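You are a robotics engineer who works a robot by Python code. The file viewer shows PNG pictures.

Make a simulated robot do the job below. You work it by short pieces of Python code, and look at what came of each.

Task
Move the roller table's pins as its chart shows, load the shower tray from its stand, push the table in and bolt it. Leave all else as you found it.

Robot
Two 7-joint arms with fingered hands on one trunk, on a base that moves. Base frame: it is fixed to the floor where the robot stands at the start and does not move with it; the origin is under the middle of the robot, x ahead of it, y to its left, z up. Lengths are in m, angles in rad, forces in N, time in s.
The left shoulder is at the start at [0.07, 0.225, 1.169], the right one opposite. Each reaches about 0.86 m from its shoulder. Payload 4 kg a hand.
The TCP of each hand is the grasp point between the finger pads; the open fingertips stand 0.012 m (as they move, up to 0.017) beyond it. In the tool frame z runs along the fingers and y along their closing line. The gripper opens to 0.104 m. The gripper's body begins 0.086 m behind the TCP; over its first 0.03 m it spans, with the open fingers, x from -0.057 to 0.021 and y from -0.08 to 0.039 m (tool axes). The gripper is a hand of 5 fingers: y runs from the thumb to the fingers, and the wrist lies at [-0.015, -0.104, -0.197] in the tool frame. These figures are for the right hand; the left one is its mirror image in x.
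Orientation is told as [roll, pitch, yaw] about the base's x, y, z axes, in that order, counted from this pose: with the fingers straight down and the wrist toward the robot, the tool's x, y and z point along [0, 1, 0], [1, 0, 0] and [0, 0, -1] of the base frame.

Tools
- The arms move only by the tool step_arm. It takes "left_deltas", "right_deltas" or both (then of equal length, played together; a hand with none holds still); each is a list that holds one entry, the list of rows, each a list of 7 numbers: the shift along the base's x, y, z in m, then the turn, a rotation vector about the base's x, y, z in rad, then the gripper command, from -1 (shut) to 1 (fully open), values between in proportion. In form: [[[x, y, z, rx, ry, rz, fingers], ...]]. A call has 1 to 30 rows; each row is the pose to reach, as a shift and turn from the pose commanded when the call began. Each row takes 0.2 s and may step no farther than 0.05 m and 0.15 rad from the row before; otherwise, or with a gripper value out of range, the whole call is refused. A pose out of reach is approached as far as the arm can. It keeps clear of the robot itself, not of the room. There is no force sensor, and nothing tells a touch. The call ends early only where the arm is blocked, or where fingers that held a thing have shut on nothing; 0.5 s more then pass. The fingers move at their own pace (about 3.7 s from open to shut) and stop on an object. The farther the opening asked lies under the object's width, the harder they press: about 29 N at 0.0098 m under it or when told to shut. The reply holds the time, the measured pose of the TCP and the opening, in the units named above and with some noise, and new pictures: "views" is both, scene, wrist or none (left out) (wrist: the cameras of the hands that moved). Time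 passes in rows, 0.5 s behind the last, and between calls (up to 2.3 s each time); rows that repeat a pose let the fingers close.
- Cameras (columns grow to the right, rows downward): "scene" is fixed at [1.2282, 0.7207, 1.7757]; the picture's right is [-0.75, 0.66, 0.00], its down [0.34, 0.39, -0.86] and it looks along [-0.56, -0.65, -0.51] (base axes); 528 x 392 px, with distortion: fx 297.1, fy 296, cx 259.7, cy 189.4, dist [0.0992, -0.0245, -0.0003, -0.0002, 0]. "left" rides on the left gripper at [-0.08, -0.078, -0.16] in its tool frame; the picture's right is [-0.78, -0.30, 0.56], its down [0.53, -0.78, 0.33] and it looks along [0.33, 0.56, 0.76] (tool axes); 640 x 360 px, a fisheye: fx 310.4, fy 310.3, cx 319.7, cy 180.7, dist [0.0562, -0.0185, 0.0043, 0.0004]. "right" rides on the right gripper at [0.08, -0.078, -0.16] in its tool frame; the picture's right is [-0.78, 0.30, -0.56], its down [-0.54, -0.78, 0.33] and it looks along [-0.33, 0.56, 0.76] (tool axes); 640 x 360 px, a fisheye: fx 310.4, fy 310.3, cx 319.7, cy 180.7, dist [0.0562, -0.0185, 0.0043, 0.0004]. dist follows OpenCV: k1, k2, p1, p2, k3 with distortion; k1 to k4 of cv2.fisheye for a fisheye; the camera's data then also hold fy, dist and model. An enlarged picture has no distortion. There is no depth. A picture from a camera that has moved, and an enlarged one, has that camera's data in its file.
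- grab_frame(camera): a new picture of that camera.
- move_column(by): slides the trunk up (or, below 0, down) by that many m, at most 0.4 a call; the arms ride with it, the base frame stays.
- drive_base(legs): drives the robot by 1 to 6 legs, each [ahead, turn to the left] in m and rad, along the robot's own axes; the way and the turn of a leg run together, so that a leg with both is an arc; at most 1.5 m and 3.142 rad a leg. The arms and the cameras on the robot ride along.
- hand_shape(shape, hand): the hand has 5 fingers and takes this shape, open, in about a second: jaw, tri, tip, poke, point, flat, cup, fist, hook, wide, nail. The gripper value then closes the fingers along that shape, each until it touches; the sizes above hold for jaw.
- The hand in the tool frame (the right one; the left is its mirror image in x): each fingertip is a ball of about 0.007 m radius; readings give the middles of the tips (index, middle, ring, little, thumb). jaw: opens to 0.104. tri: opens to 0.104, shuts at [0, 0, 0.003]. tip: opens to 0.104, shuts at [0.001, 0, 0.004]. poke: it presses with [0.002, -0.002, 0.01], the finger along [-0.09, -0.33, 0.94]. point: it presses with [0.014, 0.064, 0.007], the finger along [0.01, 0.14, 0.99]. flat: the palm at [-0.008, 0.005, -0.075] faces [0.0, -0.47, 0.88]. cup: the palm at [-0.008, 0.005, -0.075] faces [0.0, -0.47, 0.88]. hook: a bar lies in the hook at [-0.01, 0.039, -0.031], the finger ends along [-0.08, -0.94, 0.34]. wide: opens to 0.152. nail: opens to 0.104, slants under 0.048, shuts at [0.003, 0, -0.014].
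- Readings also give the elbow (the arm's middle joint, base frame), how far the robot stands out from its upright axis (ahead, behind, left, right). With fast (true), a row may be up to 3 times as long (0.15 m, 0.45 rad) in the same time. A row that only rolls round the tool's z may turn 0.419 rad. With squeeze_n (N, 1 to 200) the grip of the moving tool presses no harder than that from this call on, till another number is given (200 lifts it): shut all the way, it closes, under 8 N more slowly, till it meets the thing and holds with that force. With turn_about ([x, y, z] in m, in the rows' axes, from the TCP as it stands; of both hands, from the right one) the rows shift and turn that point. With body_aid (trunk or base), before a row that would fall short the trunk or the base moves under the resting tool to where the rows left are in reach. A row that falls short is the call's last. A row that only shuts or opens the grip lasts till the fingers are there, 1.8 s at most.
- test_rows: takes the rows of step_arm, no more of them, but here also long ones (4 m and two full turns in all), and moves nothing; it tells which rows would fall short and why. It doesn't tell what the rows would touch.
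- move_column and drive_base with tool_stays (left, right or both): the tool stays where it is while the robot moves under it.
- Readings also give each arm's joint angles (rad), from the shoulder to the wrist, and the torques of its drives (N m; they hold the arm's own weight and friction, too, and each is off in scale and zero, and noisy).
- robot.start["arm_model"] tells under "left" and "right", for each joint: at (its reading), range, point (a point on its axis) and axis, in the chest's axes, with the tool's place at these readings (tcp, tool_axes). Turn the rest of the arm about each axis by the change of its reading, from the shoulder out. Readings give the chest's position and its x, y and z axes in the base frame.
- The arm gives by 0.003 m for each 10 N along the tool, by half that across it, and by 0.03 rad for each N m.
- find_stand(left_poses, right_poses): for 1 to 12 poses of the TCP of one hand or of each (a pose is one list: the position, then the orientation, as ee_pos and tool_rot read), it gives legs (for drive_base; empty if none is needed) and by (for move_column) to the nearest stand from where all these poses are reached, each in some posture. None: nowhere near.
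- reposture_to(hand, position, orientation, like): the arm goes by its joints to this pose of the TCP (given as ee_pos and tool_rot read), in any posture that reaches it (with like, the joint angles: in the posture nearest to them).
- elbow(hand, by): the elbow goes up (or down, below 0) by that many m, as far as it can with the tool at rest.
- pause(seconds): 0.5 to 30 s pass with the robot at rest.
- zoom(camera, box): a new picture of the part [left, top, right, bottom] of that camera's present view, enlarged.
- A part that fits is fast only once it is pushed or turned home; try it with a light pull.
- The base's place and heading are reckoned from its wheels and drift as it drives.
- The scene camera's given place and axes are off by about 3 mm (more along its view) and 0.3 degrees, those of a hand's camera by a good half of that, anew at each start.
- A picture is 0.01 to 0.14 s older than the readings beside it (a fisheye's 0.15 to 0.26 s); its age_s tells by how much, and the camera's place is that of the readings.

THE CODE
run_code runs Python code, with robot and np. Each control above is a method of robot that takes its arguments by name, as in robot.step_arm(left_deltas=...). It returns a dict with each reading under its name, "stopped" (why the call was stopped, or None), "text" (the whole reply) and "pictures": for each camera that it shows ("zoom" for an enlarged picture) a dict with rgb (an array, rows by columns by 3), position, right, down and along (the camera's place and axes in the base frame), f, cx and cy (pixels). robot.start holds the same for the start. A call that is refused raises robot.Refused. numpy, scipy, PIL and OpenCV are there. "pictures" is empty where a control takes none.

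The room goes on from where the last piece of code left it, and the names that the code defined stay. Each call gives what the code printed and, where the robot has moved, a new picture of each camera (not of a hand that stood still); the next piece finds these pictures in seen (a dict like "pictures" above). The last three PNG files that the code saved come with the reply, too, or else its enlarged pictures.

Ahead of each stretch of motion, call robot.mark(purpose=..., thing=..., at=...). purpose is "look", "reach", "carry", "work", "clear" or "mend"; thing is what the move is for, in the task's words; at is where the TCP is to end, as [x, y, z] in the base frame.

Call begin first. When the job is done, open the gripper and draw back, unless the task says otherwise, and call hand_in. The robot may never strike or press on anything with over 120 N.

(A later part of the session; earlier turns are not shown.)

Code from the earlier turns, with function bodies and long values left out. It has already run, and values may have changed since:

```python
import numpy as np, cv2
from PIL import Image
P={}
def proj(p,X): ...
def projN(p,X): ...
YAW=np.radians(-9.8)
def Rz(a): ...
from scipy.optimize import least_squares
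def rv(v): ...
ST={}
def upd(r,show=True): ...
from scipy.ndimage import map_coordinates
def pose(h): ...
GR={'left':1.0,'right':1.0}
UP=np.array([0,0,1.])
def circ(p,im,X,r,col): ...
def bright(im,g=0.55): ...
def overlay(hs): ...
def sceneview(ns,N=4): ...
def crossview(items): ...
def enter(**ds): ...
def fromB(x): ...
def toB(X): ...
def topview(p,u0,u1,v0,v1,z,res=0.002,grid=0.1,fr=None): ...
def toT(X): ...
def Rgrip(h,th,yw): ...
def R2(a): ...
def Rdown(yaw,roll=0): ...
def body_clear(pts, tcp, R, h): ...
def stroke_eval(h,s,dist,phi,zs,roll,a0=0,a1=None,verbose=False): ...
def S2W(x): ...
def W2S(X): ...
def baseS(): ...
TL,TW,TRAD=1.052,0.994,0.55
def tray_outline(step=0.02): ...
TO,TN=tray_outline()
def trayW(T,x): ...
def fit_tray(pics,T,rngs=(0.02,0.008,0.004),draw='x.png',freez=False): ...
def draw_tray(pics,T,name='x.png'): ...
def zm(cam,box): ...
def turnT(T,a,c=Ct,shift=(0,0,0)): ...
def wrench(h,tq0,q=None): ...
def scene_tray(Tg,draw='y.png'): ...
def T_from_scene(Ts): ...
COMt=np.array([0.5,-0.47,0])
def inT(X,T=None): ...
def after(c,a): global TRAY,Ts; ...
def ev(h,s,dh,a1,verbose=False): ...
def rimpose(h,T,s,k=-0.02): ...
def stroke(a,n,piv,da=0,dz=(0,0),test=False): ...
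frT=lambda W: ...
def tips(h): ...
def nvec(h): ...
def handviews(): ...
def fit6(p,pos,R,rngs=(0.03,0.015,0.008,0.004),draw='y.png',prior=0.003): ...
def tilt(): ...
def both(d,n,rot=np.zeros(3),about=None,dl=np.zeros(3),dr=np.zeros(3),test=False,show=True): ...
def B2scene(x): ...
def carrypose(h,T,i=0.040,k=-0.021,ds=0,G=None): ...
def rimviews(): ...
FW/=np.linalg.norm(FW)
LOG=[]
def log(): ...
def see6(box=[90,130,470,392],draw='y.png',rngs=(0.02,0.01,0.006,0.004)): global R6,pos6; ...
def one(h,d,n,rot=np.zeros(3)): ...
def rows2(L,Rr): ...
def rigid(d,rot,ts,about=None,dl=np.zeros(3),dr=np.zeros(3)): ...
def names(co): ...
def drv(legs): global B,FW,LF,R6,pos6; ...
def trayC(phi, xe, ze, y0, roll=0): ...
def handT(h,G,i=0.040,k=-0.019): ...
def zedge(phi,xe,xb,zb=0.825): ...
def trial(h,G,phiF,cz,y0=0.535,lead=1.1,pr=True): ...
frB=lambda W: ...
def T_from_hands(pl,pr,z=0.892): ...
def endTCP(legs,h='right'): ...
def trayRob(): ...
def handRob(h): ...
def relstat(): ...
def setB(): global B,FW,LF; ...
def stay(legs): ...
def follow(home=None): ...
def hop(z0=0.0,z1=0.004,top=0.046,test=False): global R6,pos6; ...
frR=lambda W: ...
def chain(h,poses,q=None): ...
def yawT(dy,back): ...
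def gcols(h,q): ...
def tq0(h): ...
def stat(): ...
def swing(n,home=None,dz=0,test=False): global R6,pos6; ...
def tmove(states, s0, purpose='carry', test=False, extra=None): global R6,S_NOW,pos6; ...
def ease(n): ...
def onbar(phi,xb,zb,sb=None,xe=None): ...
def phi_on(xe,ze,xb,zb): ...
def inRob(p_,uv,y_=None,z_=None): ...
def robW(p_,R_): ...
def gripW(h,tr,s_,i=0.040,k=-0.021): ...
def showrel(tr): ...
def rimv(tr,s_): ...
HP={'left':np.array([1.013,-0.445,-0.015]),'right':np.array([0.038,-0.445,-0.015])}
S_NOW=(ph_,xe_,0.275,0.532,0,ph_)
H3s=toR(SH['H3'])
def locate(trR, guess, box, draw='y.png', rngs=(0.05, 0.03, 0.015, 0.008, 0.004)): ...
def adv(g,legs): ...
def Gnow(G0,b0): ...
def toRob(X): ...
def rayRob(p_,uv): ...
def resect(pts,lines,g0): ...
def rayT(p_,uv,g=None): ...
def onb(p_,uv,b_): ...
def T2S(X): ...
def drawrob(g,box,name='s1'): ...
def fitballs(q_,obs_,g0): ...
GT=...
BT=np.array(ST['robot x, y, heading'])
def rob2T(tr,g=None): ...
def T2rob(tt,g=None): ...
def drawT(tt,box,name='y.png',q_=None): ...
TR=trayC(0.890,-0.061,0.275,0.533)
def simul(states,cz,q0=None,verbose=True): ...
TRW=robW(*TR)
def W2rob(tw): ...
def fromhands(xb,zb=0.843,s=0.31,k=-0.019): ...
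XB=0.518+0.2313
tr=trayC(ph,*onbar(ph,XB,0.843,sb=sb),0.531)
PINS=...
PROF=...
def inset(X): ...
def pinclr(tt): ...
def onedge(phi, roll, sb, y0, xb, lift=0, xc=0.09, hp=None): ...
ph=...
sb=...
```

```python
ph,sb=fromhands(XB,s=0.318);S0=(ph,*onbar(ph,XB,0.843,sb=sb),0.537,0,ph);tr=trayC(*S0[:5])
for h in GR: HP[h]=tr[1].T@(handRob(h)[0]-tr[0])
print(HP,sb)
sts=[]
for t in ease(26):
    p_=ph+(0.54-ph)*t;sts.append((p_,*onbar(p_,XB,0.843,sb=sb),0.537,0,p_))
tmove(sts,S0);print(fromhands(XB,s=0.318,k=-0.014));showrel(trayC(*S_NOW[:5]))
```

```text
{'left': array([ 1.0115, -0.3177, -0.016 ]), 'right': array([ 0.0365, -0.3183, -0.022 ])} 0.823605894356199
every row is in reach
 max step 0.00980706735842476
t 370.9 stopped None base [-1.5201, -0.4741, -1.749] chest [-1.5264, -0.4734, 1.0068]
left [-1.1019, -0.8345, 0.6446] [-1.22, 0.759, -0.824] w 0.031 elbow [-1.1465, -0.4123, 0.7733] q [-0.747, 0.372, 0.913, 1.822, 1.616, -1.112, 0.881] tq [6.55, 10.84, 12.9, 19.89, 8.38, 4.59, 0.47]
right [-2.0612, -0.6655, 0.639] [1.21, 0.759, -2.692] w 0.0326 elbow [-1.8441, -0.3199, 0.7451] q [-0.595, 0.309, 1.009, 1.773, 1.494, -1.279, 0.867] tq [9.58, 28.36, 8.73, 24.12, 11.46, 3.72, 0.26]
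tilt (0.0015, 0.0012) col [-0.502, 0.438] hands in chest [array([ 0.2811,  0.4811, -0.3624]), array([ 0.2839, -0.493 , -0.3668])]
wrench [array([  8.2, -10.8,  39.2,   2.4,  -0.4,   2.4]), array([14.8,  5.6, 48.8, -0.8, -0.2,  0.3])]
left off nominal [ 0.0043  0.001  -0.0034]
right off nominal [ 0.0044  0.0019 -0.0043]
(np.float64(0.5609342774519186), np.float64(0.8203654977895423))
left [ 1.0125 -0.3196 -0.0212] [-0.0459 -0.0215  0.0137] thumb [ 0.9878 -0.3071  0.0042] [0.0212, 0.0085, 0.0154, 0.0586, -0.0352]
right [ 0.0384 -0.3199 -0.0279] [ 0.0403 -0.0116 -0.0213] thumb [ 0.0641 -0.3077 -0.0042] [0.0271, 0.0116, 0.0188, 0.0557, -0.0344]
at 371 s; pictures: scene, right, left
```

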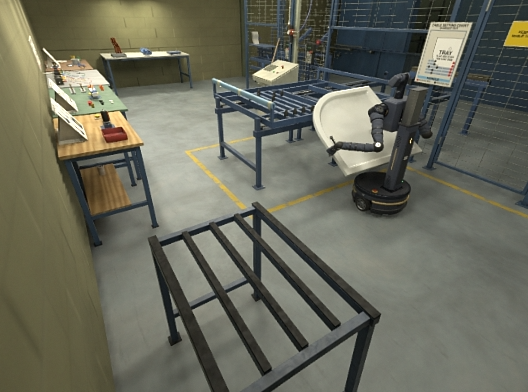

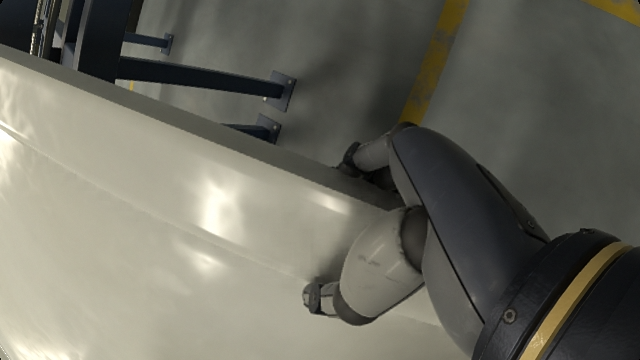

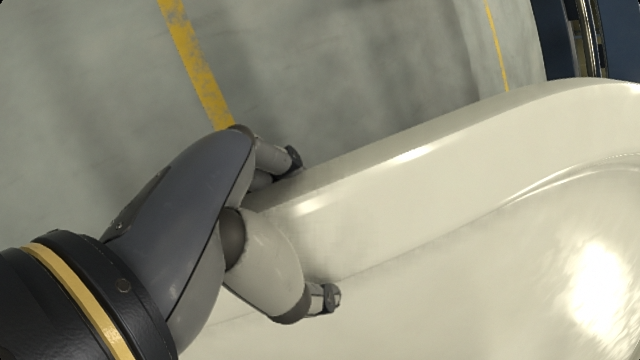

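```python
def edgexe(phi,roll,xe,y0,xb,lift=0,xc=0.09,hp=None):
    from scipy.optimize import brentq
    sb=brentq(lambda s:onedge(phi,roll,s,y0,xb,lift,xc)[1]-xe,-0.5,1.2);return onedge(phi,roll,sb,y0,xb,lift,xc,hp),sb
sts=[]
for ph,ro,y0,xe in [(0.555,0.005,0.537,0.003),(0.5,0.04,0.55,-0.012),(0.45,0.06,0.57,-0.015),(0.4,0.08,0.59,-0.015),(0.35,0.09,0.61,-0.015),(0.25,0.11,0.64,-0.01),(0.15,0.12,0.66,0),(0.07,0.12,0.665,0.01)]:
    s_,sb=edgexe(ph,ro,xe,y0,XB);sts.append(s_);print(np.round(s_,3),round(sb,3),pinclr(rob2T(trayC(*s_[:5]))))
q_=simul(sts[:5],1.006);q_=simul([sts[4]]*2,[1.1,1.2],q_,False);simul(sts[4:],1.3,q_)
ph,sb=fromhands(XB,s=0.318,k=-0.018);drawT(rob2T(trayC(ph,*onbar(ph,XB,0.843,sb=sb),0.537)),[300,75,430,215])
```

```text
[0.555 0.003 0.491 0.537 0.005 0.555] 0.82 {'H4': (0.051, -0.021), 'H5': (0.028, 0.036)}
[ 0.5   -0.012  0.553  0.55   0.04   0.5  ] 0.807 {'H4': (0.063, -0.015), 'H5': (0.035, 0.044)}
[ 0.45  -0.015  0.608  0.57   0.06   0.45 ] 0.791 {'H4': (0.076, -0.012), 'H5': (0.033, 0.052)}
[ 0.4   -0.015  0.663  0.59   0.08   0.4  ] 0.774 {'H4': (0.084, -0.009), 'H5': (0.035, 0.059)}
[ 0.35  -0.015  0.711  0.61   0.09   0.35 ] 0.763 {'H4': (0.094, -0.012), 'H5': (0.039, 0.06)}
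[ 0.25  -0.01   0.806  0.64   0.11   0.25 ] 0.745 {'H4': (0.106, -0.015), 'H5': (0.048, 0.062)}
[ 0.15  -0.     0.891  0.66   0.12   0.15 ] 0.734 {'H4': (0.11, -0.018), 'H5': (0.052, 0.063)}
[0.07  0.01  0.952 0.665 0.12  0.07 ] 0.73 {'H4': (0.105, -0.017), 'H5': (0.046, 0.066)}
[0.555 0.003 0.491 0.537 0.005 0.555] cz1.01
    left p[0.28 0.47 0.65] e0.000 q[-0.77  0.35  0.91  1.89  1.55 -1.07  0.92] elbow [ 0.89 -0.03  0.32]
    right p[ 0.29 -0.5   0.64] e0.000 q[-0.58  0.32  1.    1.77  1.47 -1.26  0.86] elbow [ 0.19 -0.05  0.27] chest clr 0.20
[ 0.5   -0.012  0.553  0.55   0.04   0.5  ] cz1.01
    left p[0.27 0.46 0.71] e0.000 q[-0.88  0.36  1.04  2.11  1.52 -1.13  1.14] elbow [0.92 0.01 0.28]
    right p[ 0.29 -0.51  0.67] e0.000 q[-0.61  0.41  1.03  1.79  1.49 -1.33  0.97] elbow [ 0.19 -0.03  0.23] chest clr 0.15
[ 0.45  -0.015  0.608  0.57   0.06   0.45 ] cz1.01
    left p[0.27 0.44 0.76] e0.000 q[-0.94  0.4   1.14  2.28  1.49 -1.2   1.35] elbow [0.96 0.04 0.24]
    right p[ 0.3  -0.53  0.7 ] e0.000 q[-0.61  0.52  1.07  1.77  1.51 -1.4   1.07] elbow [ 0.18 -0.01  0.2 ] chest clr 0.11
[ 0.4   -0.015  0.663  0.59   0.08   0.4  ] cz1.01
    left p[0.27 0.42 0.8 ] e0.000 q[-0.98  0.48  1.26  2.41  1.51 -1.29  1.57] elbow [1.   0.07 0.19]
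    right p[ 0.3  -0.55  0.73] e0.000 q[-0.61  0.63  1.09  1.72  1.54 -1.47  1.14] elbow [0.17 0.   0.17] chest clr 0.07
[ 0.35  -0.015  0.711  0.61   0.09   0.35 ] cz1.01
    left p[0.28 0.4  0.84] e0.007 q[-0.99  0.61  1.37  2.46  1.57 -1.38  1.74] elbow [1.05 0.08 0.15]
    right p[ 0.31 -0.57  0.75] e0.000 q[-0.61  0.74  1.12  1.66  1.57 -1.53  1.2 ] elbow [0.16 0.01 0.15] chest clr 0.03
[ 0.35  -0.015  0.711  0.61   0.09   0.35 ] cz1.30
    left p[0.28 0.4  0.84] e0.000 q[-0.8   0.3   0.59  1.96  1.11 -0.86  1.17] elbow [0.97 0.   0.35]
    right p[ 0.31 -0.57  0.75] e0.000 q[-0.19  0.59  0.72  0.81  1.42 -1.2   0.44] elbow [ 0.22 -0.15  0.33] chest clr 0.31
[ 0.25  -0.01   0.806  0.64   0.11   0.25 ] cz1.30
    left p[0.29 0.37 0.91] e0.000 q[-0.79  0.32  0.63  2.25  0.9  -1.14  1.52] elbow [1.01 0.06 0.25]
    right p[ 0.32 -0.6   0.8 ] e0.000 q[-0.2   0.7   0.69  0.88  1.38 -1.3   0.65] elbow [ 0.22 -0.1   0.28] chest clr 0.24
[ 0.15  -0.     0.891  0.66   0.12   0.15 ] cz1.30
    left p[0.31 0.35 0.96] e0.000 q[-0.69  0.47  0.63  2.41  0.87 -1.42  1.8 ] elbow [1.06 0.08 0.14]
    right p[ 0.33 -0.62  0.84] e0.000 q[-0.21  0.8   0.66  0.94  1.35 -1.39  0.82] elbow [ 0.22 -0.06  0.24] chest clr 0.18
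[0.07  0.01  0.952 0.665 0.12  0.07 ] cz1.30
    left p[0.33 0.35 1.  ] e0.000 q[-0.57  0.62  0.62  2.44  0.95 -1.62  1.97] elbow [1.1  0.06 0.07]
    right p[ 0.33 -0.62  0.88] e0.000 q[-0.22  0.86  0.65  1.02  1.33 -1.47  0.96] elbow [ 0.2  -0.04  0.2 ] chest clr 0.14
at 371 s; pictures: y.png
```

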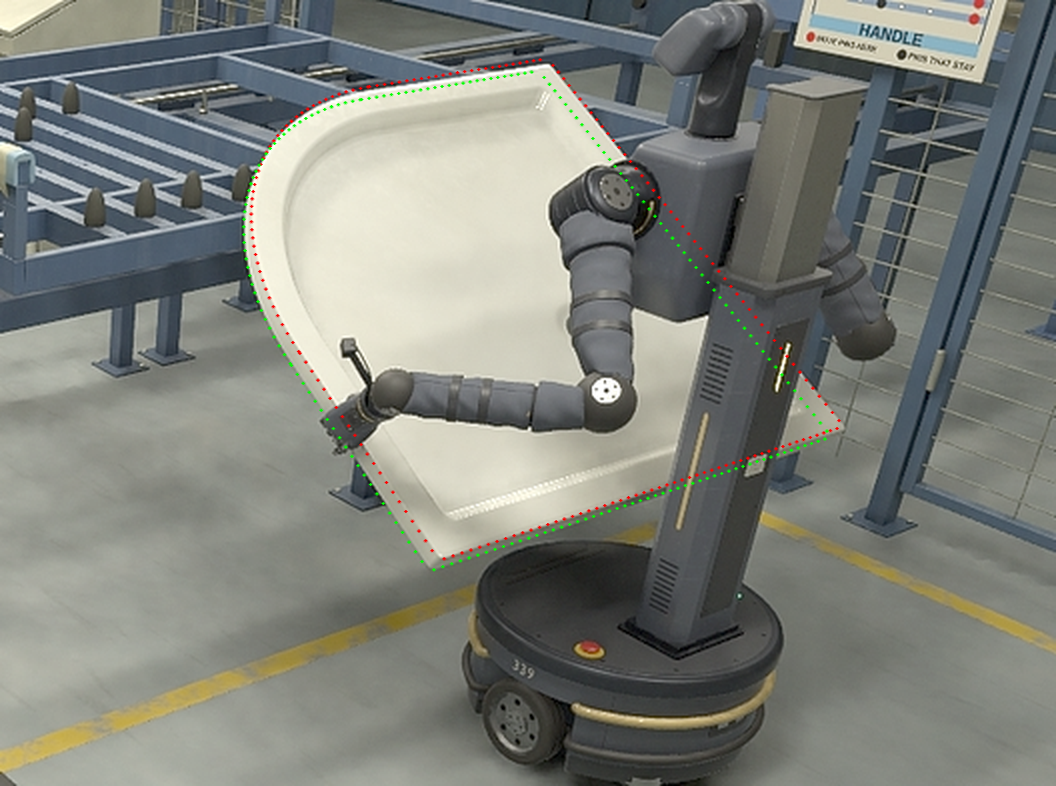

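```python
def path(keys,n,xb):
    # keys: (phi, roll, y0, xe, lift)
    K=np.array(keys,float);S=[edgexe(k[0],k[1],k[3],k[2],xb,k[4])[0] for k in K];H_=[np.array([trayC(*s[:5])[0]+trayC(*s[:5])[1]@HP[h] for h in GR]) for s in S]
    d=np.r_[0,np.cumsum([np.linalg.norm(H_[i+1]-H_[i],axis=1).max() for i in range(len(K)-1)])]
    from scipy.interpolate import PchipInterpolator
    f=PchipInterpolator(d,K);return S[0],[edgexe(k[0],k[1],k[3],k[2],xb,k[4])[0] for k in f(ease(n)*d[-1])]
ph,sb=fromhands(XB,s=0.318,k=-0.018);xe=onbar(ph,XB,0.843,sb=sb)[0];print(ph,sb,xe)
S0,sts=path([(ph,0.003,0.534,xe,0),(0.5,0.025,0.545,-0.010,0),(0.41,0.06,0.575,-0.012,0)],20,XB)
tr=trayC(*S0[:5])
for h in GR: HP[h]=tr[1].T@(handRob(h)[0]-tr[0])
print(HP,pinclr(rob2T(trayC(*sts[-1][:5]))))
tmove(sts,S0);showrel(trayC(*S_NOW[:5]))
```

```text
0.5529767790370574 0.8209702708603506 0.002362691798215133
{'left': array([ 1.0094, -0.3171, -0.0174]), 'right': array([ 0.0353, -0.3173, -0.0212])} {'H4': (0.068, -0.004), 'H5': (0.018, 0.062)}
every row is in reach
 max step 0.011379071225150183
t 375.4 stopped None base [-1.52, -0.474, -1.749] chest [-1.5219, -0.4726, 1.0062]
left [-1.1386, -0.8273, 0.7744] [-1.038, 0.801, -0.677] w 0.0315 elbow [-1.1241, -0.4042, 0.8019] q [-0.813, 0.436, 1.178, 2.26, 1.511, -1.368, 1.426] tq [4.76, 10.52, 16.86, 15.88, 7.09, 8.51, 0.61]
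right [-2.1013, -0.6753, 0.73] [1.058, 0.867, -2.78] w 0.0316 elbow [-1.9256, -0.3176, 0.7882] q [-0.632, 0.586, 1.107, 1.794, 1.539, -1.459, 1.182] tq [8.39, 30.88, 8.54, 13.56, 6.14, 6.46, 0.53]
tilt (0.0007, -0.003) col [-0.502, 0.438] hands in chest [array([ 0.2816,  0.4406, -0.2303]), array([ 0.302 , -0.5337, -0.2776])]
wrench [array([ -2.6, -10.6,  52.4,   2.2,  -0.9,   2.1]), array([30.6,  0.3, 25.5, -0.7,  0.7,  0.5])]
left off nominal [ 0.0048  0.0033 -0.0039]
right off nominal [0.0008 0.001  0.0086]
left [ 1.0124 -0.3199 -0.0231] [-0.0664 -0.02    0.0147] thumb [ 0.988  -0.3096  0.0005] [0.0258, 0.0103, 0.0195, 0.0586, -0.0334]
right [ 0.0368 -0.3215 -0.0137] [ 0.0192  0.005  -0.0166] thumb [ 0.0624 -0.31    0.0106] [0.0255, 0.0102, 0.0173, 0.0552, -0.0348]
at 375 s; pictures: scene, right, left
```

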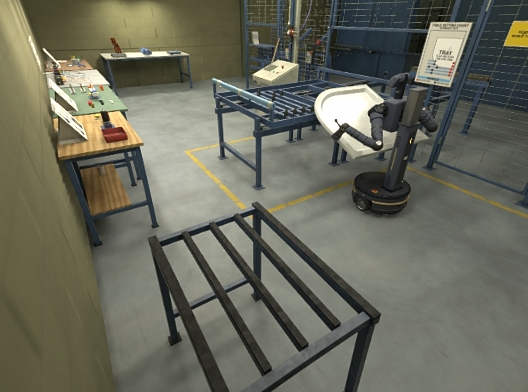

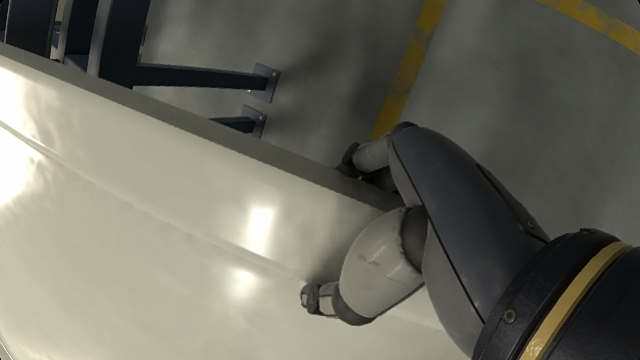

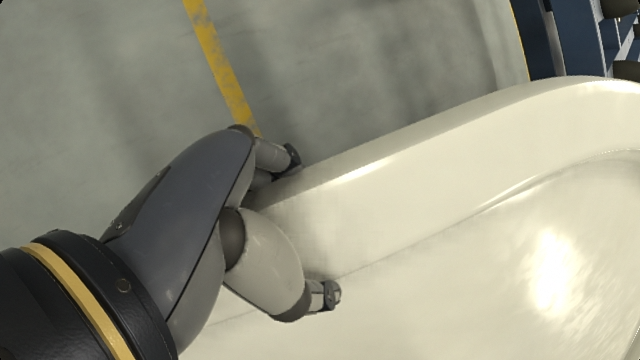

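```python
q_=simul([S_NOW]*2,[1.1,1.2],None,False);simul([S_NOW],1.30,q_)
robot.mark(purpose="carry",thing="shower tray",at=[float(x) for x in pose('right')[0]])
upd(robot.move_column(by=0.295,tool_stays='both'));log();stat();showrel(trayC(*S_NOW[:5]))
```

```text
[ 0.41  -0.012  0.644  0.575  0.06   0.41 ] cz1.30
    left p[0.28 0.43 0.78] e0.000 q[-0.59  0.19  0.71  1.62  1.26 -0.95  0.74] elbow [ 0.9  -0.07  0.36]
    right p[ 0.3  -0.54  0.72] e0.000 q[-0.21  0.48  0.77  0.83  1.42 -1.14  0.33] elbow [ 0.21 -0.18  0.35] chest clr 0.36
t 380.2 stopped None base [-1.5201, -0.4741, -1.749] chest [-1.5217, -0.4745, 1.2988]
left [-1.1403, -0.8245, 0.7735] [-1.035, 0.794, -0.677] w 0.0314 elbow [-1.199, -0.4392, 1.0255] q [-0.578, 0.229, 0.707, 1.553, 1.363, -0.983, 0.682] tq [5.27, 7.73, 7.23, 24.36, 8.55, -0.37, 0.47]
right [-2.1024, -0.6728, 0.7309] [1.055, 0.858, -2.775] w 0.032 elbow [-1.9089, -0.4189, 1.017] q [-0.257, 0.475, 0.759, 0.895, 1.45, -1.154, 0.38] tq [11.9, 21.65, 2.4, 16.35, 6.99, -2.21, 0.31]
tilt (0.0018, -0.0026) col [-0.797, 0.143] hands in chest [array([ 0.2781,  0.4386, -0.5236]), array([ 0.2987, -0.5351, -0.5688])]
wrench [array([ -2.3, -17. ,  54. ,   2.6,   0.7,   1.9]), array([13.6, 10.4, 24.7, -0.8, -0.4, -0.6])]
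left [ 1.0103 -0.3172 -0.0227] [-0.0607 -0.0217  0.0099] thumb [ 0.9874 -0.307  -0.0004] [0.0258, 0.0103, 0.0195, 0.0586, -0.0316]
right [ 0.0355 -0.3197 -0.0118] [ 0.0141  0.0027 -0.0063] thumb [ 0.0608 -0.3094  0.012 ] [0.0258, 0.0102, 0.0172, 0.0552, -0.0344]
at 380 s; pictures: scene, left
```

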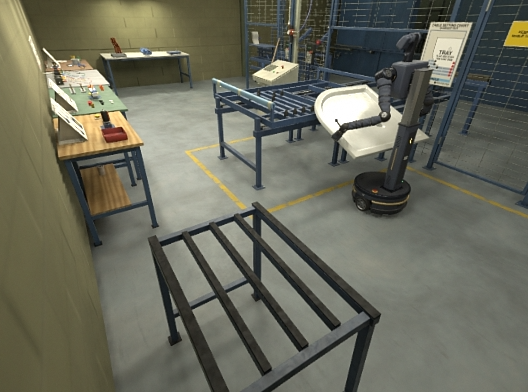

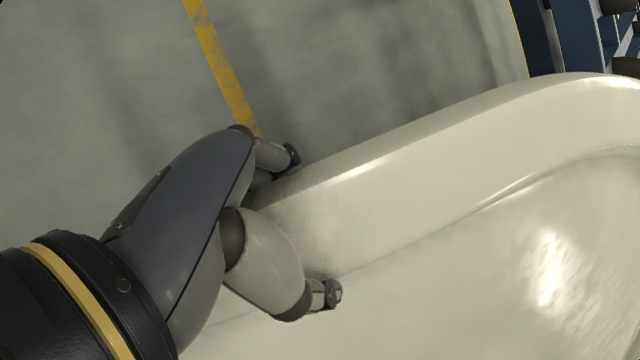

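```python
S0,sts=path([(0.41,0.06,0.575,-0.012,0),(0.33,0.088,0.60,-0.010,0),(0.22,0.115,0.635,-0.002,0),(0.08,0.13,0.665,0.012,0)],28,XB)
for s_ in sts[::5]+[sts[-1]]: print(np.round(s_,3),pinclr(rob2T(trayC(*s_[:5]))))
tmove(sts,S0);showrel(trayC(*S_NOW[:5]))
drawT(rob2T(trayC(*S_NOW[:5])),[290,60,450,180])
```

```text
[ 0.409 -0.012  0.645  0.575  0.06   0.409] {'H4': (0.068, -0.004), 'H5': (0.019, 0.062)}
[ 0.382 -0.012  0.674  0.584  0.071  0.382] {'H4': (0.075, -0.002), 'H5': (0.021, 0.066)}
[ 0.32  -0.01   0.737  0.603  0.091  0.32 ] {'H4': (0.087, 0.0), 'H5': (0.023, 0.072)}
[ 0.236 -0.003  0.819  0.631  0.112  0.236] {'H4': (0.099, -0.003), 'H5': (0.034, 0.074)}
[0.144 0.005 0.898 0.653 0.125 0.144] {'H4': (0.106, -0.008), 'H5': (0.039, 0.073)}
[0.086 0.011 0.946 0.664 0.13  0.086] {'H4': (0.114, -0.013), 'H5': (0.046, 0.07)}
[0.08  0.012 0.95  0.665 0.13  0.08 ] {'H4': (0.114, -0.014), 'H5': (0.047, 0.069)}
every row is in reach
 max step 0.014023864676697154
t 386.1 stopped None base [-1.52, -0.4741, -1.747] chest [-1.5189, -0.476, 1.3019]
left [-1.233, -0.8632, 0.9989] [-0.54, 0.839, -0.306] w 0.0312 elbow [-1.1179, -0.4895, 1.0541] q [-0.522, 0.532, 0.67, 2.398, 0.986, -1.644, 1.866] tq [8.86, 7.18, 8.74, 20.21, 4.44, 7.51, 0.56]
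right [-2.1888, -0.7035, 0.8866] [0.584, 1.036, -3.134] w 0.0316 elbow [-2.008, -0.4267, 1.0935] q [-0.216, 0.857, 0.658, 1.025, 1.351, -1.489, 0.956] tq [6.67, 31.98, 6.1, 9.21, 3.0, 0.26, 0.33]
tilt (0.0025, -0.0044) col [-0.797, 0.143] hands in chest [array([ 0.3316,  0.351 , -0.3006]), array([ 0.343 , -0.6176, -0.4172])]
wrench [array([ -2.6, -18.1,  43.3,   1.7,  -2.1,   1.6]), array([ 5.5, -1.2, 15.8, -0.4,  0.9,  0.1])]
left off nominal [ 0.0069  0.007  -0.0039]
right off nominal [0.0066 0.0034 0.0134]
left [ 1.0158 -0.3236 -0.0227] [-0.0693 -0.018  -0.0009] thumb [ 0.9926 -0.3147  0.0007] [0.0273, 0.0122, 0.0195, 0.0593, -0.0326]
right [ 0.0403 -0.3249 -0.0089] [ 0.0127 -0.0085  0.0034] thumb [ 0.0652 -0.3171  0.0158] [0.0251, 0.0089, 0.0149, 0.0552, -0.0349]
at 386 s; pictures: scene, right, left, y.png
```

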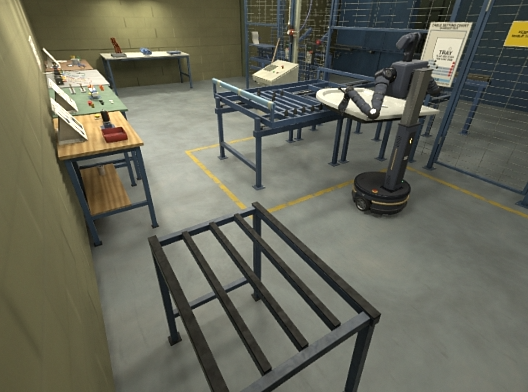

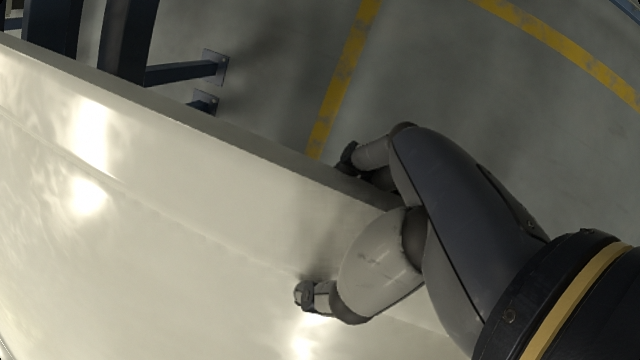

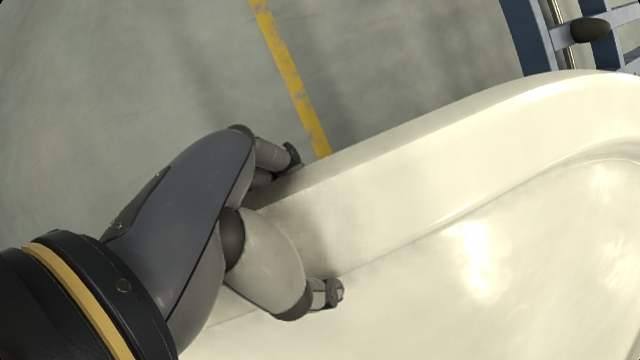

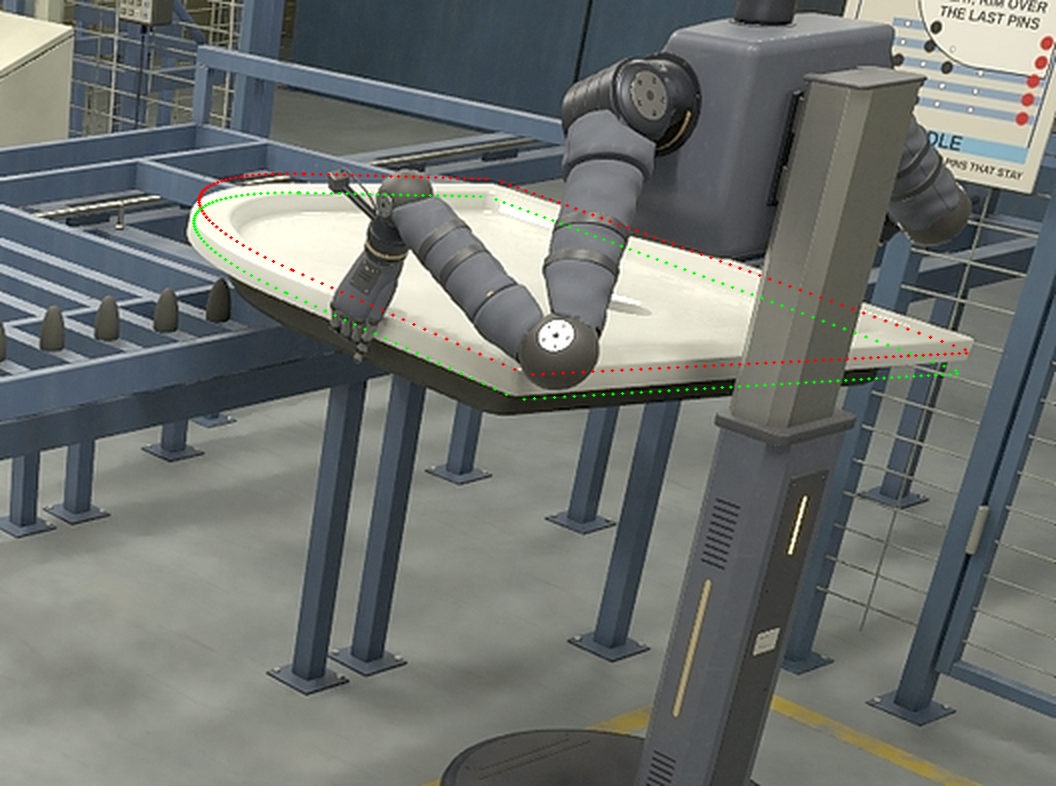

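```python
def fitsil(q_,tt,rngs=(14,8,5,3),hands=0.0,draw='y.png',prior=None,flat=False):
    # silhouette fit in the table frame; far side: top edge, near side: skirt's lower edge
    p_,R_=np.array(tt[0],float),tt[1].copy();cam=Rz(-YAW)@q_['position']-H3s
    im=cv2.GaussianBlur(q_['rgb'][...,0].astype(np.float32),(0,0),0.6);H_,W_=im.shape
    hT={h:rob2T(handRob(h))[0] for h in GR}
    for rng in rngs:
        ct=R_.T@(cam-p_);near=((ct-TO)*TN).sum(1)>0;M=TO+np.outer(near,[0,0,-0.033])
        uv=projN(q_,T2S(M@R_.T+p_));tg=np.cross([0,0,1.],TN);d=projN(q_,T2S((M+0.002*tg)@R_.T+p_))-uv;n=np.c_[d[:,1],-d[:,0]];n/=np.linalg.norm(n,axis=1)[:,None]
        n*=np.sign(((projN(q_,T2S((M+0.002*TN)@R_.T+p_))-uv)*n).sum(1))[:,None]
        o=np.linspace(-rng-2,rng+2,81);U=uv[:,None]+o[None,:,None]*n[:,None];v=map_coordinates(im,[U[...,1],U[...,0]],order=3,mode='nearest');g_=-np.gradient(v,axis=1)/(o[1]-o[0]);k=g_.argmax(1);ar=np.arange(len(TO))
        E=U[ar,k];vin=map_coordinates(im,(E-2.0*n).T[::-1],order=1);vout=map_coordinates(im,(E+2.0*n).T[::-1],order=1)
        ok=(k>2)&(k<78)&(vin>125)&(vin-vout>50)&(E[:,0]>3)&(E[:,0]<W_-4)&(E[:,1]>3)&(E[:,1]<H_-4);G_=p_+R_@COMt
        def mk(x): Rn=rv(x[3:])@R_;return G_+x[:3]-Rn@COMt,Rn
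        def f(x):
            pn,Rn=mk(x);r=[((projN(q_,T2S(M[ok]@Rn.T+pn))-E[ok])*n[ok]).sum(1),x*3]
            if hands: r+=[(pn+Rn@HP[h]-hT[h])*hands for h in GR]
            if flat: r+=[Rn[2,:2]*3000,[(pn[2]-0.935)*3000]]
            return np.concatenate(r)
        nn=ok.sum();w=np.ones(nn)
        for it in range(4):
            r=least_squares(lambda x:(lambda e:np.r_[e[:nn]*w,e[nn:]])(f(x)),np.zeros(6),x_scale=1e-3);e=f(r.x);w=1/np.sqrt(1+(e[:nn]/(rng/8))**2)
        p_,R_=mk(r.x)
    if draw: drawT((p_,R_),None,draw,q_)
    print('n',nn,'res',np.median(abs(e[:nn])).round(2),'corner',p_.round(4),'yaw',np.arctan2(R_[1,0],R_[0,0]).round(4),'roll',R_[2,0].round(4),'pitch',(-R_[2,1]).round(4),'hands',[(R_.T@(hT[h]-p_)).round(4) for h in GR]);return p_,R_
q_=zm('scene',[305,60,445,164])
tt0=rob2T(trayC(0.05,0.018,0.966,0.66,0.113))
tt=fitsil(q_,tt0,hands=30);tt=fitsil(q_,tt0,hands=500)
def report(tt):
    print('floor right edge',[(tt[0]+tt[1]@np.array([0.09,-s,-0.092])).round(4) for s in (0.09,0.5,0.72,0.904)]);print(pinclr(tt))
report(tt);print(Gnow(GT,BT));drawrob(Gnow(GT,BT),[305,60,465,220])
```

```text
n 109 res 0.09 corner [-1.0546  0.8167  0.8867] yaw 0.002 roll 0.1121 pitch 0.0495 hands [array([ 1.0103, -0.3191, -0.017 ]), array([ 0.0348, -0.3241, -0.0202])]
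n 109 res 0.21 corner [-1.0568  0.8121  0.8864] yaw 0.0053 roll 0.1121 pitch 0.0495 hands [array([ 1.0115, -0.3179, -0.0167]), array([ 0.036 , -0.3197, -0.0198])]
floor right edge [array([-0.9571,  0.7181,  0.8096]), array([-0.9572,  0.3086,  0.8299]), array([-0.9573,  0.0889,  0.8408]), array([-0.9573, -0.0949,  0.8499])]
{'H4': (0.088, -0.01), 'H5': (0.023, 0.074)}
[-0.3995  0.833  -1.5742]
at 386 s; pictures: y.png, s1.png
```

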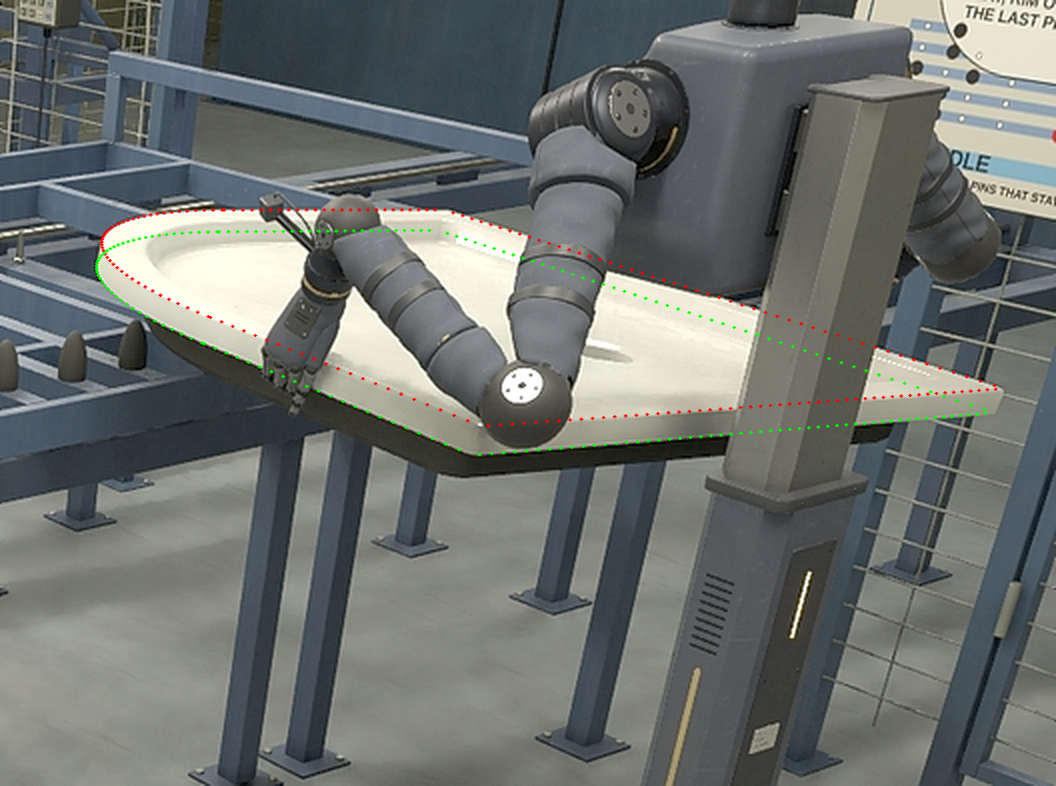

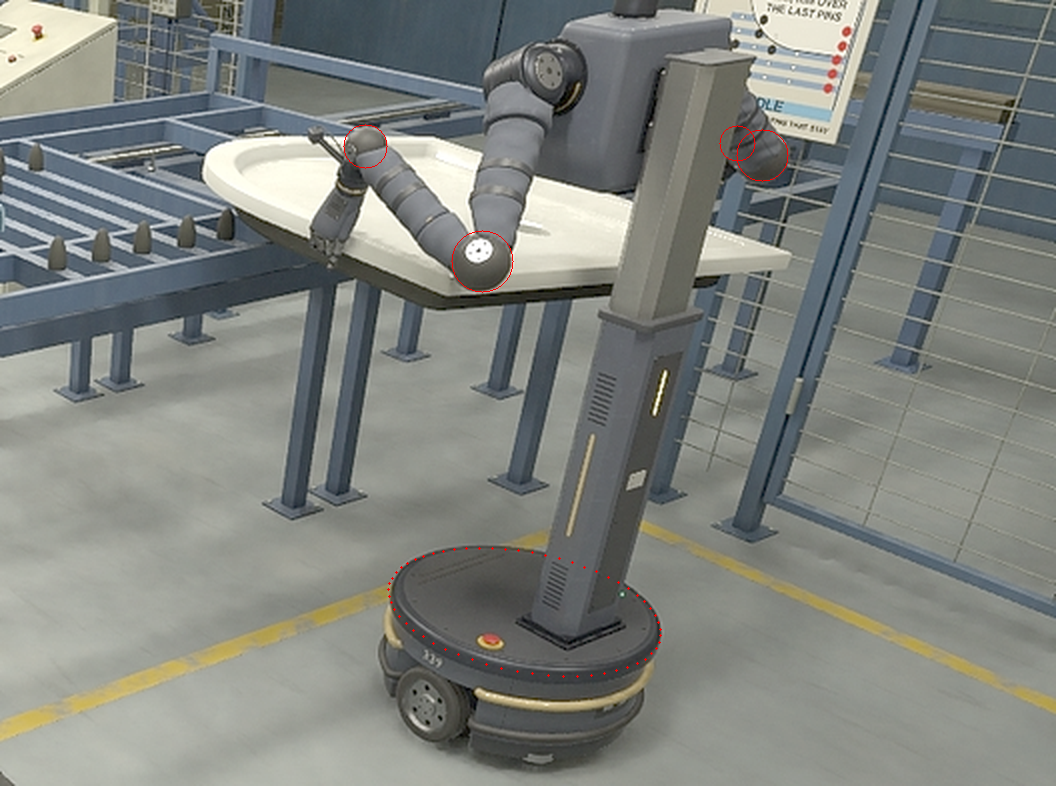

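```python
for h in GR:
    p_,R_=rob2T(handRob(h));print(h,p_,[(p_+R_@np.array(t)).round(3) for t in ST[h+'_fingertips']])
tq=np.array([L_['right_joint torques'] for L_ in LOG]);print(np.abs(tq).max(0))
tq=np.array([L_['left_joint torques'] for L_ in LOG]);print(np.abs(tq).max(0))
for L_ in LOG:
    if abs(L_['right_joint torques'][1])>30 or L_['stopped']: print(round(L_['time']),L_['right_joint torques'],L_['left_joint torques'],(L_['stopped'] or '')[:40])
```

```text
left [-0.0499  0.4991  0.9989] [array([-0.033,  0.491,  0.979]), array([-0.047,  0.507,  0.984]), array([-0.044,  0.522,  0.975]), array([-0.008,  0.541,  0.951]), array([-0.076,  0.51 ,  1.018])]
right [-1.0189  0.492   0.8866] [array([-1.031,  0.483,  0.865]), array([-1.018,  0.501,  0.875]), array([-1.019,  0.515,  0.867]), array([-1.048,  0.533,  0.835]), array([-0.997,  0.502,  0.914])]
[24.24 40.74 15.22 24.12 11.46  8.81  0.97]
[22.92 17.86 26.51 24.36  9.46 10.32  0.61]
232 [7.84, 24.09, 5.83, 8.51, 2.8, -0.64, 0.36] [6.82, 9.16, 7.85, 6.67, 2.11, -1.0, 0.08] stopped in row 2 (right hand): the arm w
236 [23.75, 40.19, 14.96, 21.0, 7.92, 2.03, 0.01] [19.88, 14.89, 26.29, 14.43, 7.42, 2.86, 0.09] 
237 [8.16, 25.7, 4.72, 9.53, 2.21, -1.35, -0.11] [15.72, 14.73, 19.74, 11.06, 5.41, 1.26, 0.04] the arm was blocked; the commanded pose 
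241 [23.75, 40.74, 14.28, 21.41, 9.93, 1.34, -0.06] [20.52, 15.91, 26.51, 16.89, 8.96, 1.8, 0.04] 
242 [8.99, 27.31, 6.05, 11.11, 3.72, -1.56, -0.26] [7.96, 10.67, 10.16, 7.21, 3.12, -1.42, -0.02] stopped in row 1 (right hand): the arm w
247 [23.26, 38.02, 13.77, 22.16, 10.38, 1.99, -0.19] [19.7, 16.83, 24.32, 15.49, 9.46, 0.18, -0.07] 
249 [23.45, 36.62, 13.9, 22.16, 10.54, 1.96, -0.19] [20.2, 17.12, 24.46, 15.15, 9.45, -0.09, -0.04] stopped in leg 1: the robot was blocked;
252 [21.16, 36.22, 13.39, 21.02, 10.05, 1.44, -0.16] [18.64, 17.86, 22.83, 13.74, 8.54, -0.52, 0.02] stopped in leg 1: the robot was blocked;
252 [23.29, 36.17, 13.21, 22.33, 10.56, 2.52, -0.04] [19.47, 16.37, 23.27, 15.67, 9.25, 0.15, 0.01] 
253 [21.62, 34.61, 12.05, 21.68, 10.86, 1.2, -0.25] [18.71, 16.17, 21.42, 15.17, 9.24, -0.28, -0.11] stopped (right hand): the arm was blocke
265 [23.71, 36.96, 15.22, 20.53, 7.99, 3.71, 0.15] [20.18, 16.77, 26.44, 14.32, 7.62, 2.47, -0.01] 
267 [24.07, 37.54, 14.2, 21.5, 7.99, 3.53, 0.17] [20.56, 16.64, 25.82, 15.25, 8.15, 2.18, 0.1] stopped in leg 1: the robot was blocked;
268 [24.24, 37.03, 14.23, 21.81, 7.93, 3.61, 0.16] [20.38, 16.5, 25.88, 15.56, 8.35, 2.12, 0.09] stopped in leg 1: the robot was blocked;
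271 [15.46, 31.37, 9.43, 18.05, 6.19, 0.22, 0.69] [13.26, 14.14, 16.25, 13.4, 5.6, -0.63, 0.36] stopped in leg 1: the robot was blocked;
276 [8.56, 28.92, 6.51, 11.75, 2.98, 0.5, -0.49] [16.25, 3.88, 8.82, 11.47, 3.57, -0.1, -0.16] stopped in row 5 (right hand): the arm w
316 [-9.07, 16.25, 5.96, 10.62, 6.61, -7.37, -0.41] [-7.29, 5.47, 8.99, 8.59, 5.65, -7.78, -0.19] stopped in row 6 (left hand): the arm wa
375 [8.39, 30.88, 8.54, 13.56, 6.14, 6.46, 0.53] [4.76, 10.52, 16.86, 15.88, 7.09, 8.51, 0.61] 
386 [6.67, 31.98, 6.1, 9.21, 3.0, 0.26, 0.33] [8.86, 7.18, 8.74, 20.21, 4.44, 7.51, 0.56]
at 386 s; pictures: none, as the robot has not moved
```

```python
def drawpins(q_,da,name='x.png',k=2):
    im=np.array(Image.fromarray(bright(q_['rgb'],0.6)).resize((q_['rgb'].shape[1]*k,q_['rgb'].shape[0]*k),Image.LANCZOS))
    for n,(a_,b_) in PINS.items():
        uv=projN(q_,T2S(PROF+[a_+da,b_,0]))*k+(k-1)/2;hull=cv2.convexHull((uv*16).astype(np.int32));cv2.polylines(im,[hull],True,(255,0,0),1,cv2.LINE_AA,4)
    Image.fromarray(im).save(name)
def tabshift(q_,names,d0=0,rng=0.04):
    f=q_['rgb'].astype(np.float32);m=cv2.GaussianBlur(((f[...,2]-f[...,0]<3)&(f[...,0]<90)).astype(np.float32),(0,0),1.0);out={}
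    for n in names:
        ds=np.arange(-rng,rng,0.0005)+d0;sc=[]
        for da in ds:
            uv=projN(q_,T2S(PROF+[PINS[n][0]+da,PINS[n][1],0]));k_=np.zeros(m.shape,np.uint8);cv2.fillConvexPoly(k_,cv2.convexHull((uv*16).astype(np.int32)),255,cv2.LINE_AA,4);sc.append((k_*m).sum()/max(1,k_.sum()))
        sc=np.array(sc);w=np.maximum(0,sc-sc.max()*0.85);out[n]=(round(float((ds*w).sum()/max(w.sum(),1e-9)),4),round(float(sc.max()),2))
    return out
q_=zm('scene',[245,75,333,140]);print(tabshift(q_,list(PINS)));drawpins(q_,0)
print([(k,v['rgb'].shape,round(v['f'])) for k,v in P.items() if np.linalg.norm(np.array(v['position'])-P['scene']['position'])<0.01 and 0<proj(v,T2S([0,0,0.88]))[0]<528 and 0<proj(v,T2S([0,0,0.88]))[1]<392])
```

```text
{'H1': (-0.0003, 0.88), 'H2': (-0.0014, 0.88), 'H3': (-0.0006, 0.88), 'H4': (0.0017, 0.88), 'H5': (0.0054, 0.89), 'R3c3': (-0.0025, 0.88), 'R4c2': (-0.0043, 0.77), 'R5c2': (-0.0043, 0.78), 'R3c1': (-0.0061, 0.77), 'R2c2': (-0.0042, 0.43), 'R1c2': (0.011, 0.1)}
[('s1', (393, 528, 3), 739), ('s2', (393, 528, 3), 1123), ('scene', (392, 528, 3), 297)]
at 386 s; pictures: x.png
```

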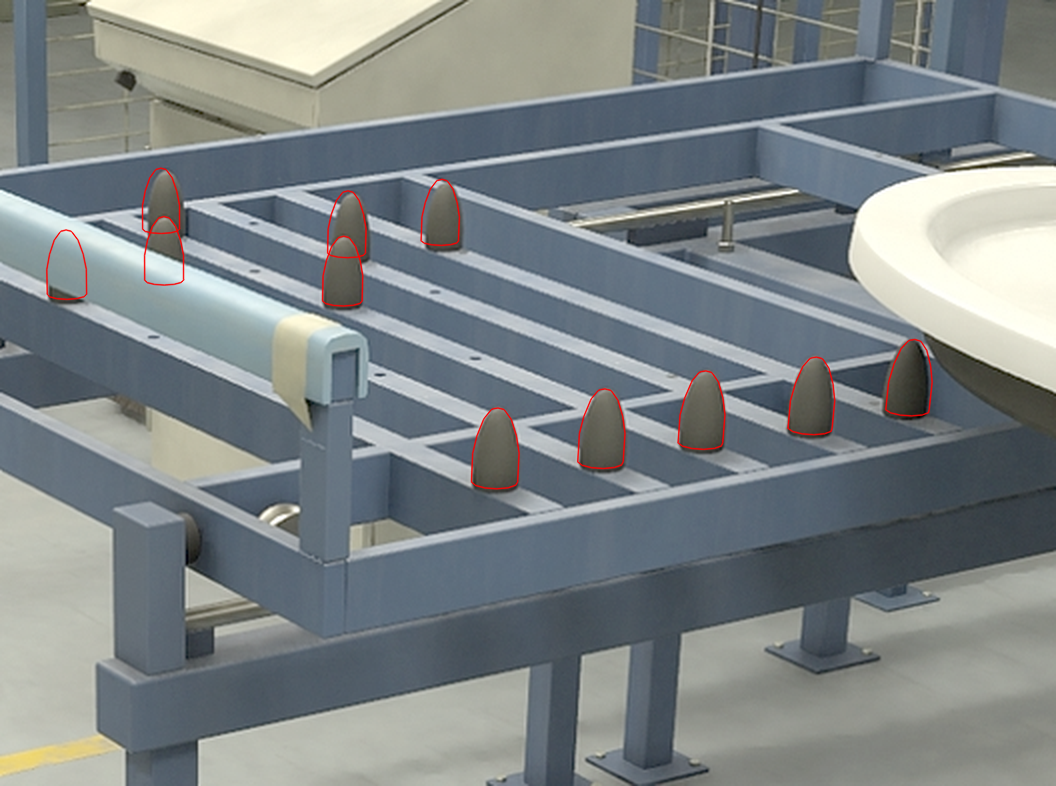

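```python
setB()
n=14;ts=ease(n);tz=np.r_[np.zeros(6),ease(8)]
ax_=pose('left')[0]-pose('right')[0];ax_/=np.linalg.norm(ax_)
rowsL=[np.r_[FW*0.054*t+UP*0.021*z_,ax_*0.05*z_] for t,z_ in zip(ts,tz)]
rowsR=[np.r_[FW*0.054*t+UP*0.021*z_,ax_*0.05*z_] for t,z_ in zip(ts,tz)]
print(robot.test_rows(left_deltas=[[[*map(float,r_),-1] for r_ in rowsL]],right_deltas=[[[*map(float,r_),-1] for r_ in rowsR]])['text'][:60])
robot.mark(purpose="carry",thing="shower tray",at=[float(x) for x in pose('right')[0]+rowsR[-1][:3]])
rows2(rowsL,rowsR)
def predict(pitch):
    hl,hr=[rob2T(handRob(h))[0] for h in ('left','right')];d=hl-hr;dh=HP['left']-HP['right']
    R_=Rz(np.arctan2(d[1],d[0])-np.arctan2(dh[1],dh[0]))@rv(np.array([0,-(np.arcsin(d[2]/np.linalg.norm(d))-dh[2]/dh[0]),0]))@rv(np.array([-pitch,0,0]))
    return (hl+hr)/2-R_@(HP['left']+HP['right'])/2,R_
HP={'left':np.array([1.011,-0.3185,-0.0168]),'right':np.array([0.0355,-0.322,-0.02])}
tt=fitsil(zm('scene',[300,60,440,164]),predict(0.0),hands=200);report(tt)
```

```text
every row is in reach
left fingertips at the last pose, as n
t 389.3 stopped None base [-1.5201, -0.4741, -1.749] chest [-1.5216, -0.4748, 1.3016]
left [-1.2495, -0.9182, 1.019] [-0.478, 0.84, -0.262] w 0.0313 elbow [-1.0777, -0.5679, 1.0741] q [-0.309, 0.749, 0.478, 2.288, 1.028, -1.679, 2.059] tq [11.87, 9.31, 15.31, 16.56, 2.14, 6.65, 0.56]
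right [-2.2015, -0.7502, 0.9084] [0.467, 1.044, 3.053] w 0.0316 elbow [-2.0276, -0.4721, 1.1155] q [0.009, 0.935, 0.476, 0.927, 1.297, -1.529, 1.04] tq [12.54, 26.47, 4.66, 11.3, 4.75, 0.95, 0.22]
tilt (0.0021, -0.0026) col [-0.797, 0.143] hands in chest [array([ 0.3891,  0.3467, -0.2809]), array([ 0.3918, -0.6197, -0.3939])]
wrench [array([-10.7,  -7.3,  43.1,   0.8,  -2.7,   1.3]), array([13.6,  7.8, 10.7, -0.5,  0. , -0.2])]
n 99 res 0.1 corner [-1.0606  0.7671  0.9236] yaw -0.0059 roll 0.1113 pitch -0.0007 hands [array([ 1.0101, -0.3191, -0.017 ]), array([ 0.0371, -0.3231, -0.0193])]
floor right edge [array([-0.9614,  0.6766,  0.8422]), array([-0.9638,  0.2666,  0.8419]), array([-0.9651,  0.0466,  0.8418]), array([-0.9662, -0.1374,  0.8416])]
{'H4': (0.084, 0.014), 'H5': (0.012, 0.103)}
at 389 s; pictures: scene, right, left, y.png
```

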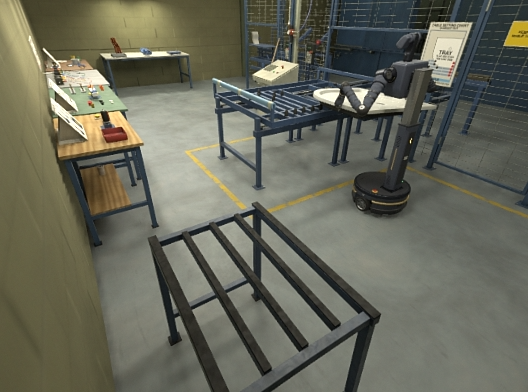

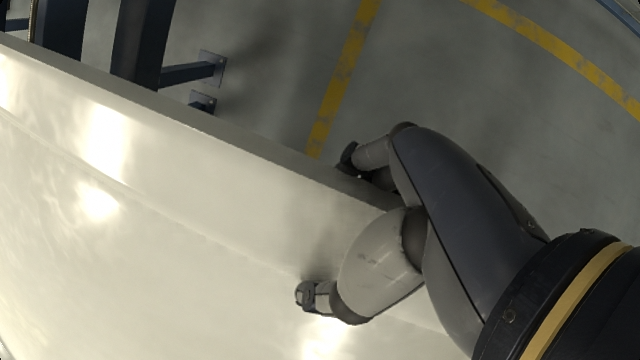

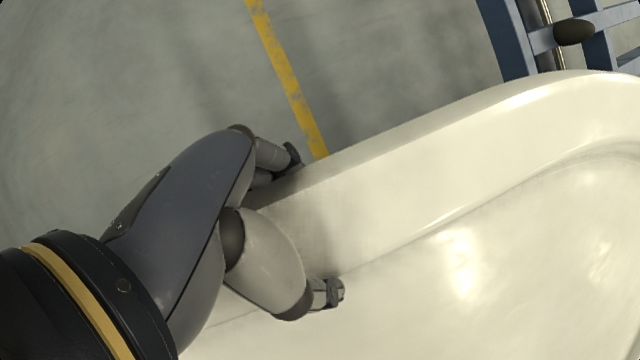

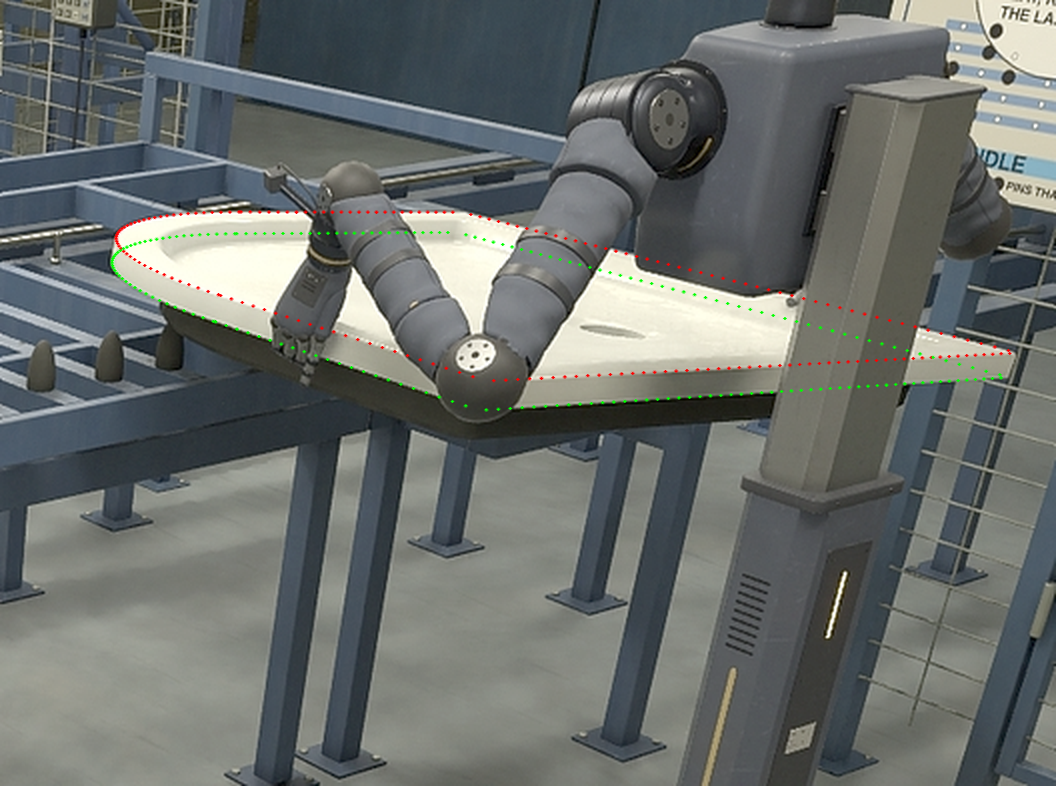

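```python
legs=[[0.13,-0.04],[0.23,0]]
robot.mark(purpose="carry",thing="shower tray",at=endTCP(legs))
drv(legs);print(Gnow(GT,BT),[handRob(h)[0] for h in GR])
tt=fitsil(zm('scene',[280,55,410,152]),predict(0.0),hands=100);report(tt)
```

```text
t 392.3 stopped None base [-1.6003, -0.8279, -1.789] chest [-1.5967, -0.832, 1.3008]
left [-1.3426, -1.2862, 1.0173] [-0.461, 0.843, -0.284] w 0.0319 elbow [-1.1561, -0.9401, 1.0721] q [-0.302, 0.754, 0.468, 2.288, 1.026, -1.686, 2.072] tq [11.98, 9.45, 15.84, 15.93, 2.0, 6.2, 0.47]
right [-2.2878, -1.0881, 0.9133] [0.494, 1.043, 3.042] w 0.0311 elbow [-2.1061, -0.8118, 1.1144] q [0.017, 0.941, 0.475, 0.929, 1.302, -1.529, 1.037] tq [5.63, 20.47, 1.57, 6.58, 1.54, -0.91, 0.04]
tilt (0.0041, -0.0039) col [-0.797, 0.143] hands in chest [array([ 0.3907,  0.3462, -0.2806]), array([ 0.3991, -0.6191, -0.3883])]
wrench [array([-11.9,  -4.6,  43.8,   0.5,  -2.6,   1.1]), array([ 2.6,  8.5, -0.8, -0.4,  0.2, -0.3])]
dt 3.0 moved 0.3628 turn -0.04
[]
[0.0282, 0.0122, 0.0182, 0.0579, -0.0319]
[0.0237, 0.0066, 0.0141, 0.0552, -0.0357]
[-0.4178  0.4707 -1.6162] [array([0.3916, 0.3508, 1.0173]), array([ 0.4029, -0.6149,  0.9133])]
n 115 res 0.13 corner [-1.0821  0.4248  0.939 ] yaw -0.039 roll 0.1018 pitch -0.0252 hands [array([ 1.013 , -0.3226, -0.0168]), array([ 0.0417, -0.3278, -0.0218])]
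floor right edge [array([-0.9865,  0.3333,  0.8544]), array([-1.0014, -0.0763,  0.8441]), array([-1.0094, -0.296 ,  0.8385]), array([-1.0161, -0.4799,  0.8339])]
{'H4': (0.034, 0.076), 'H5': (0.014, 0.19)}
at 392 s; pictures: scene, right, left, y.png
```

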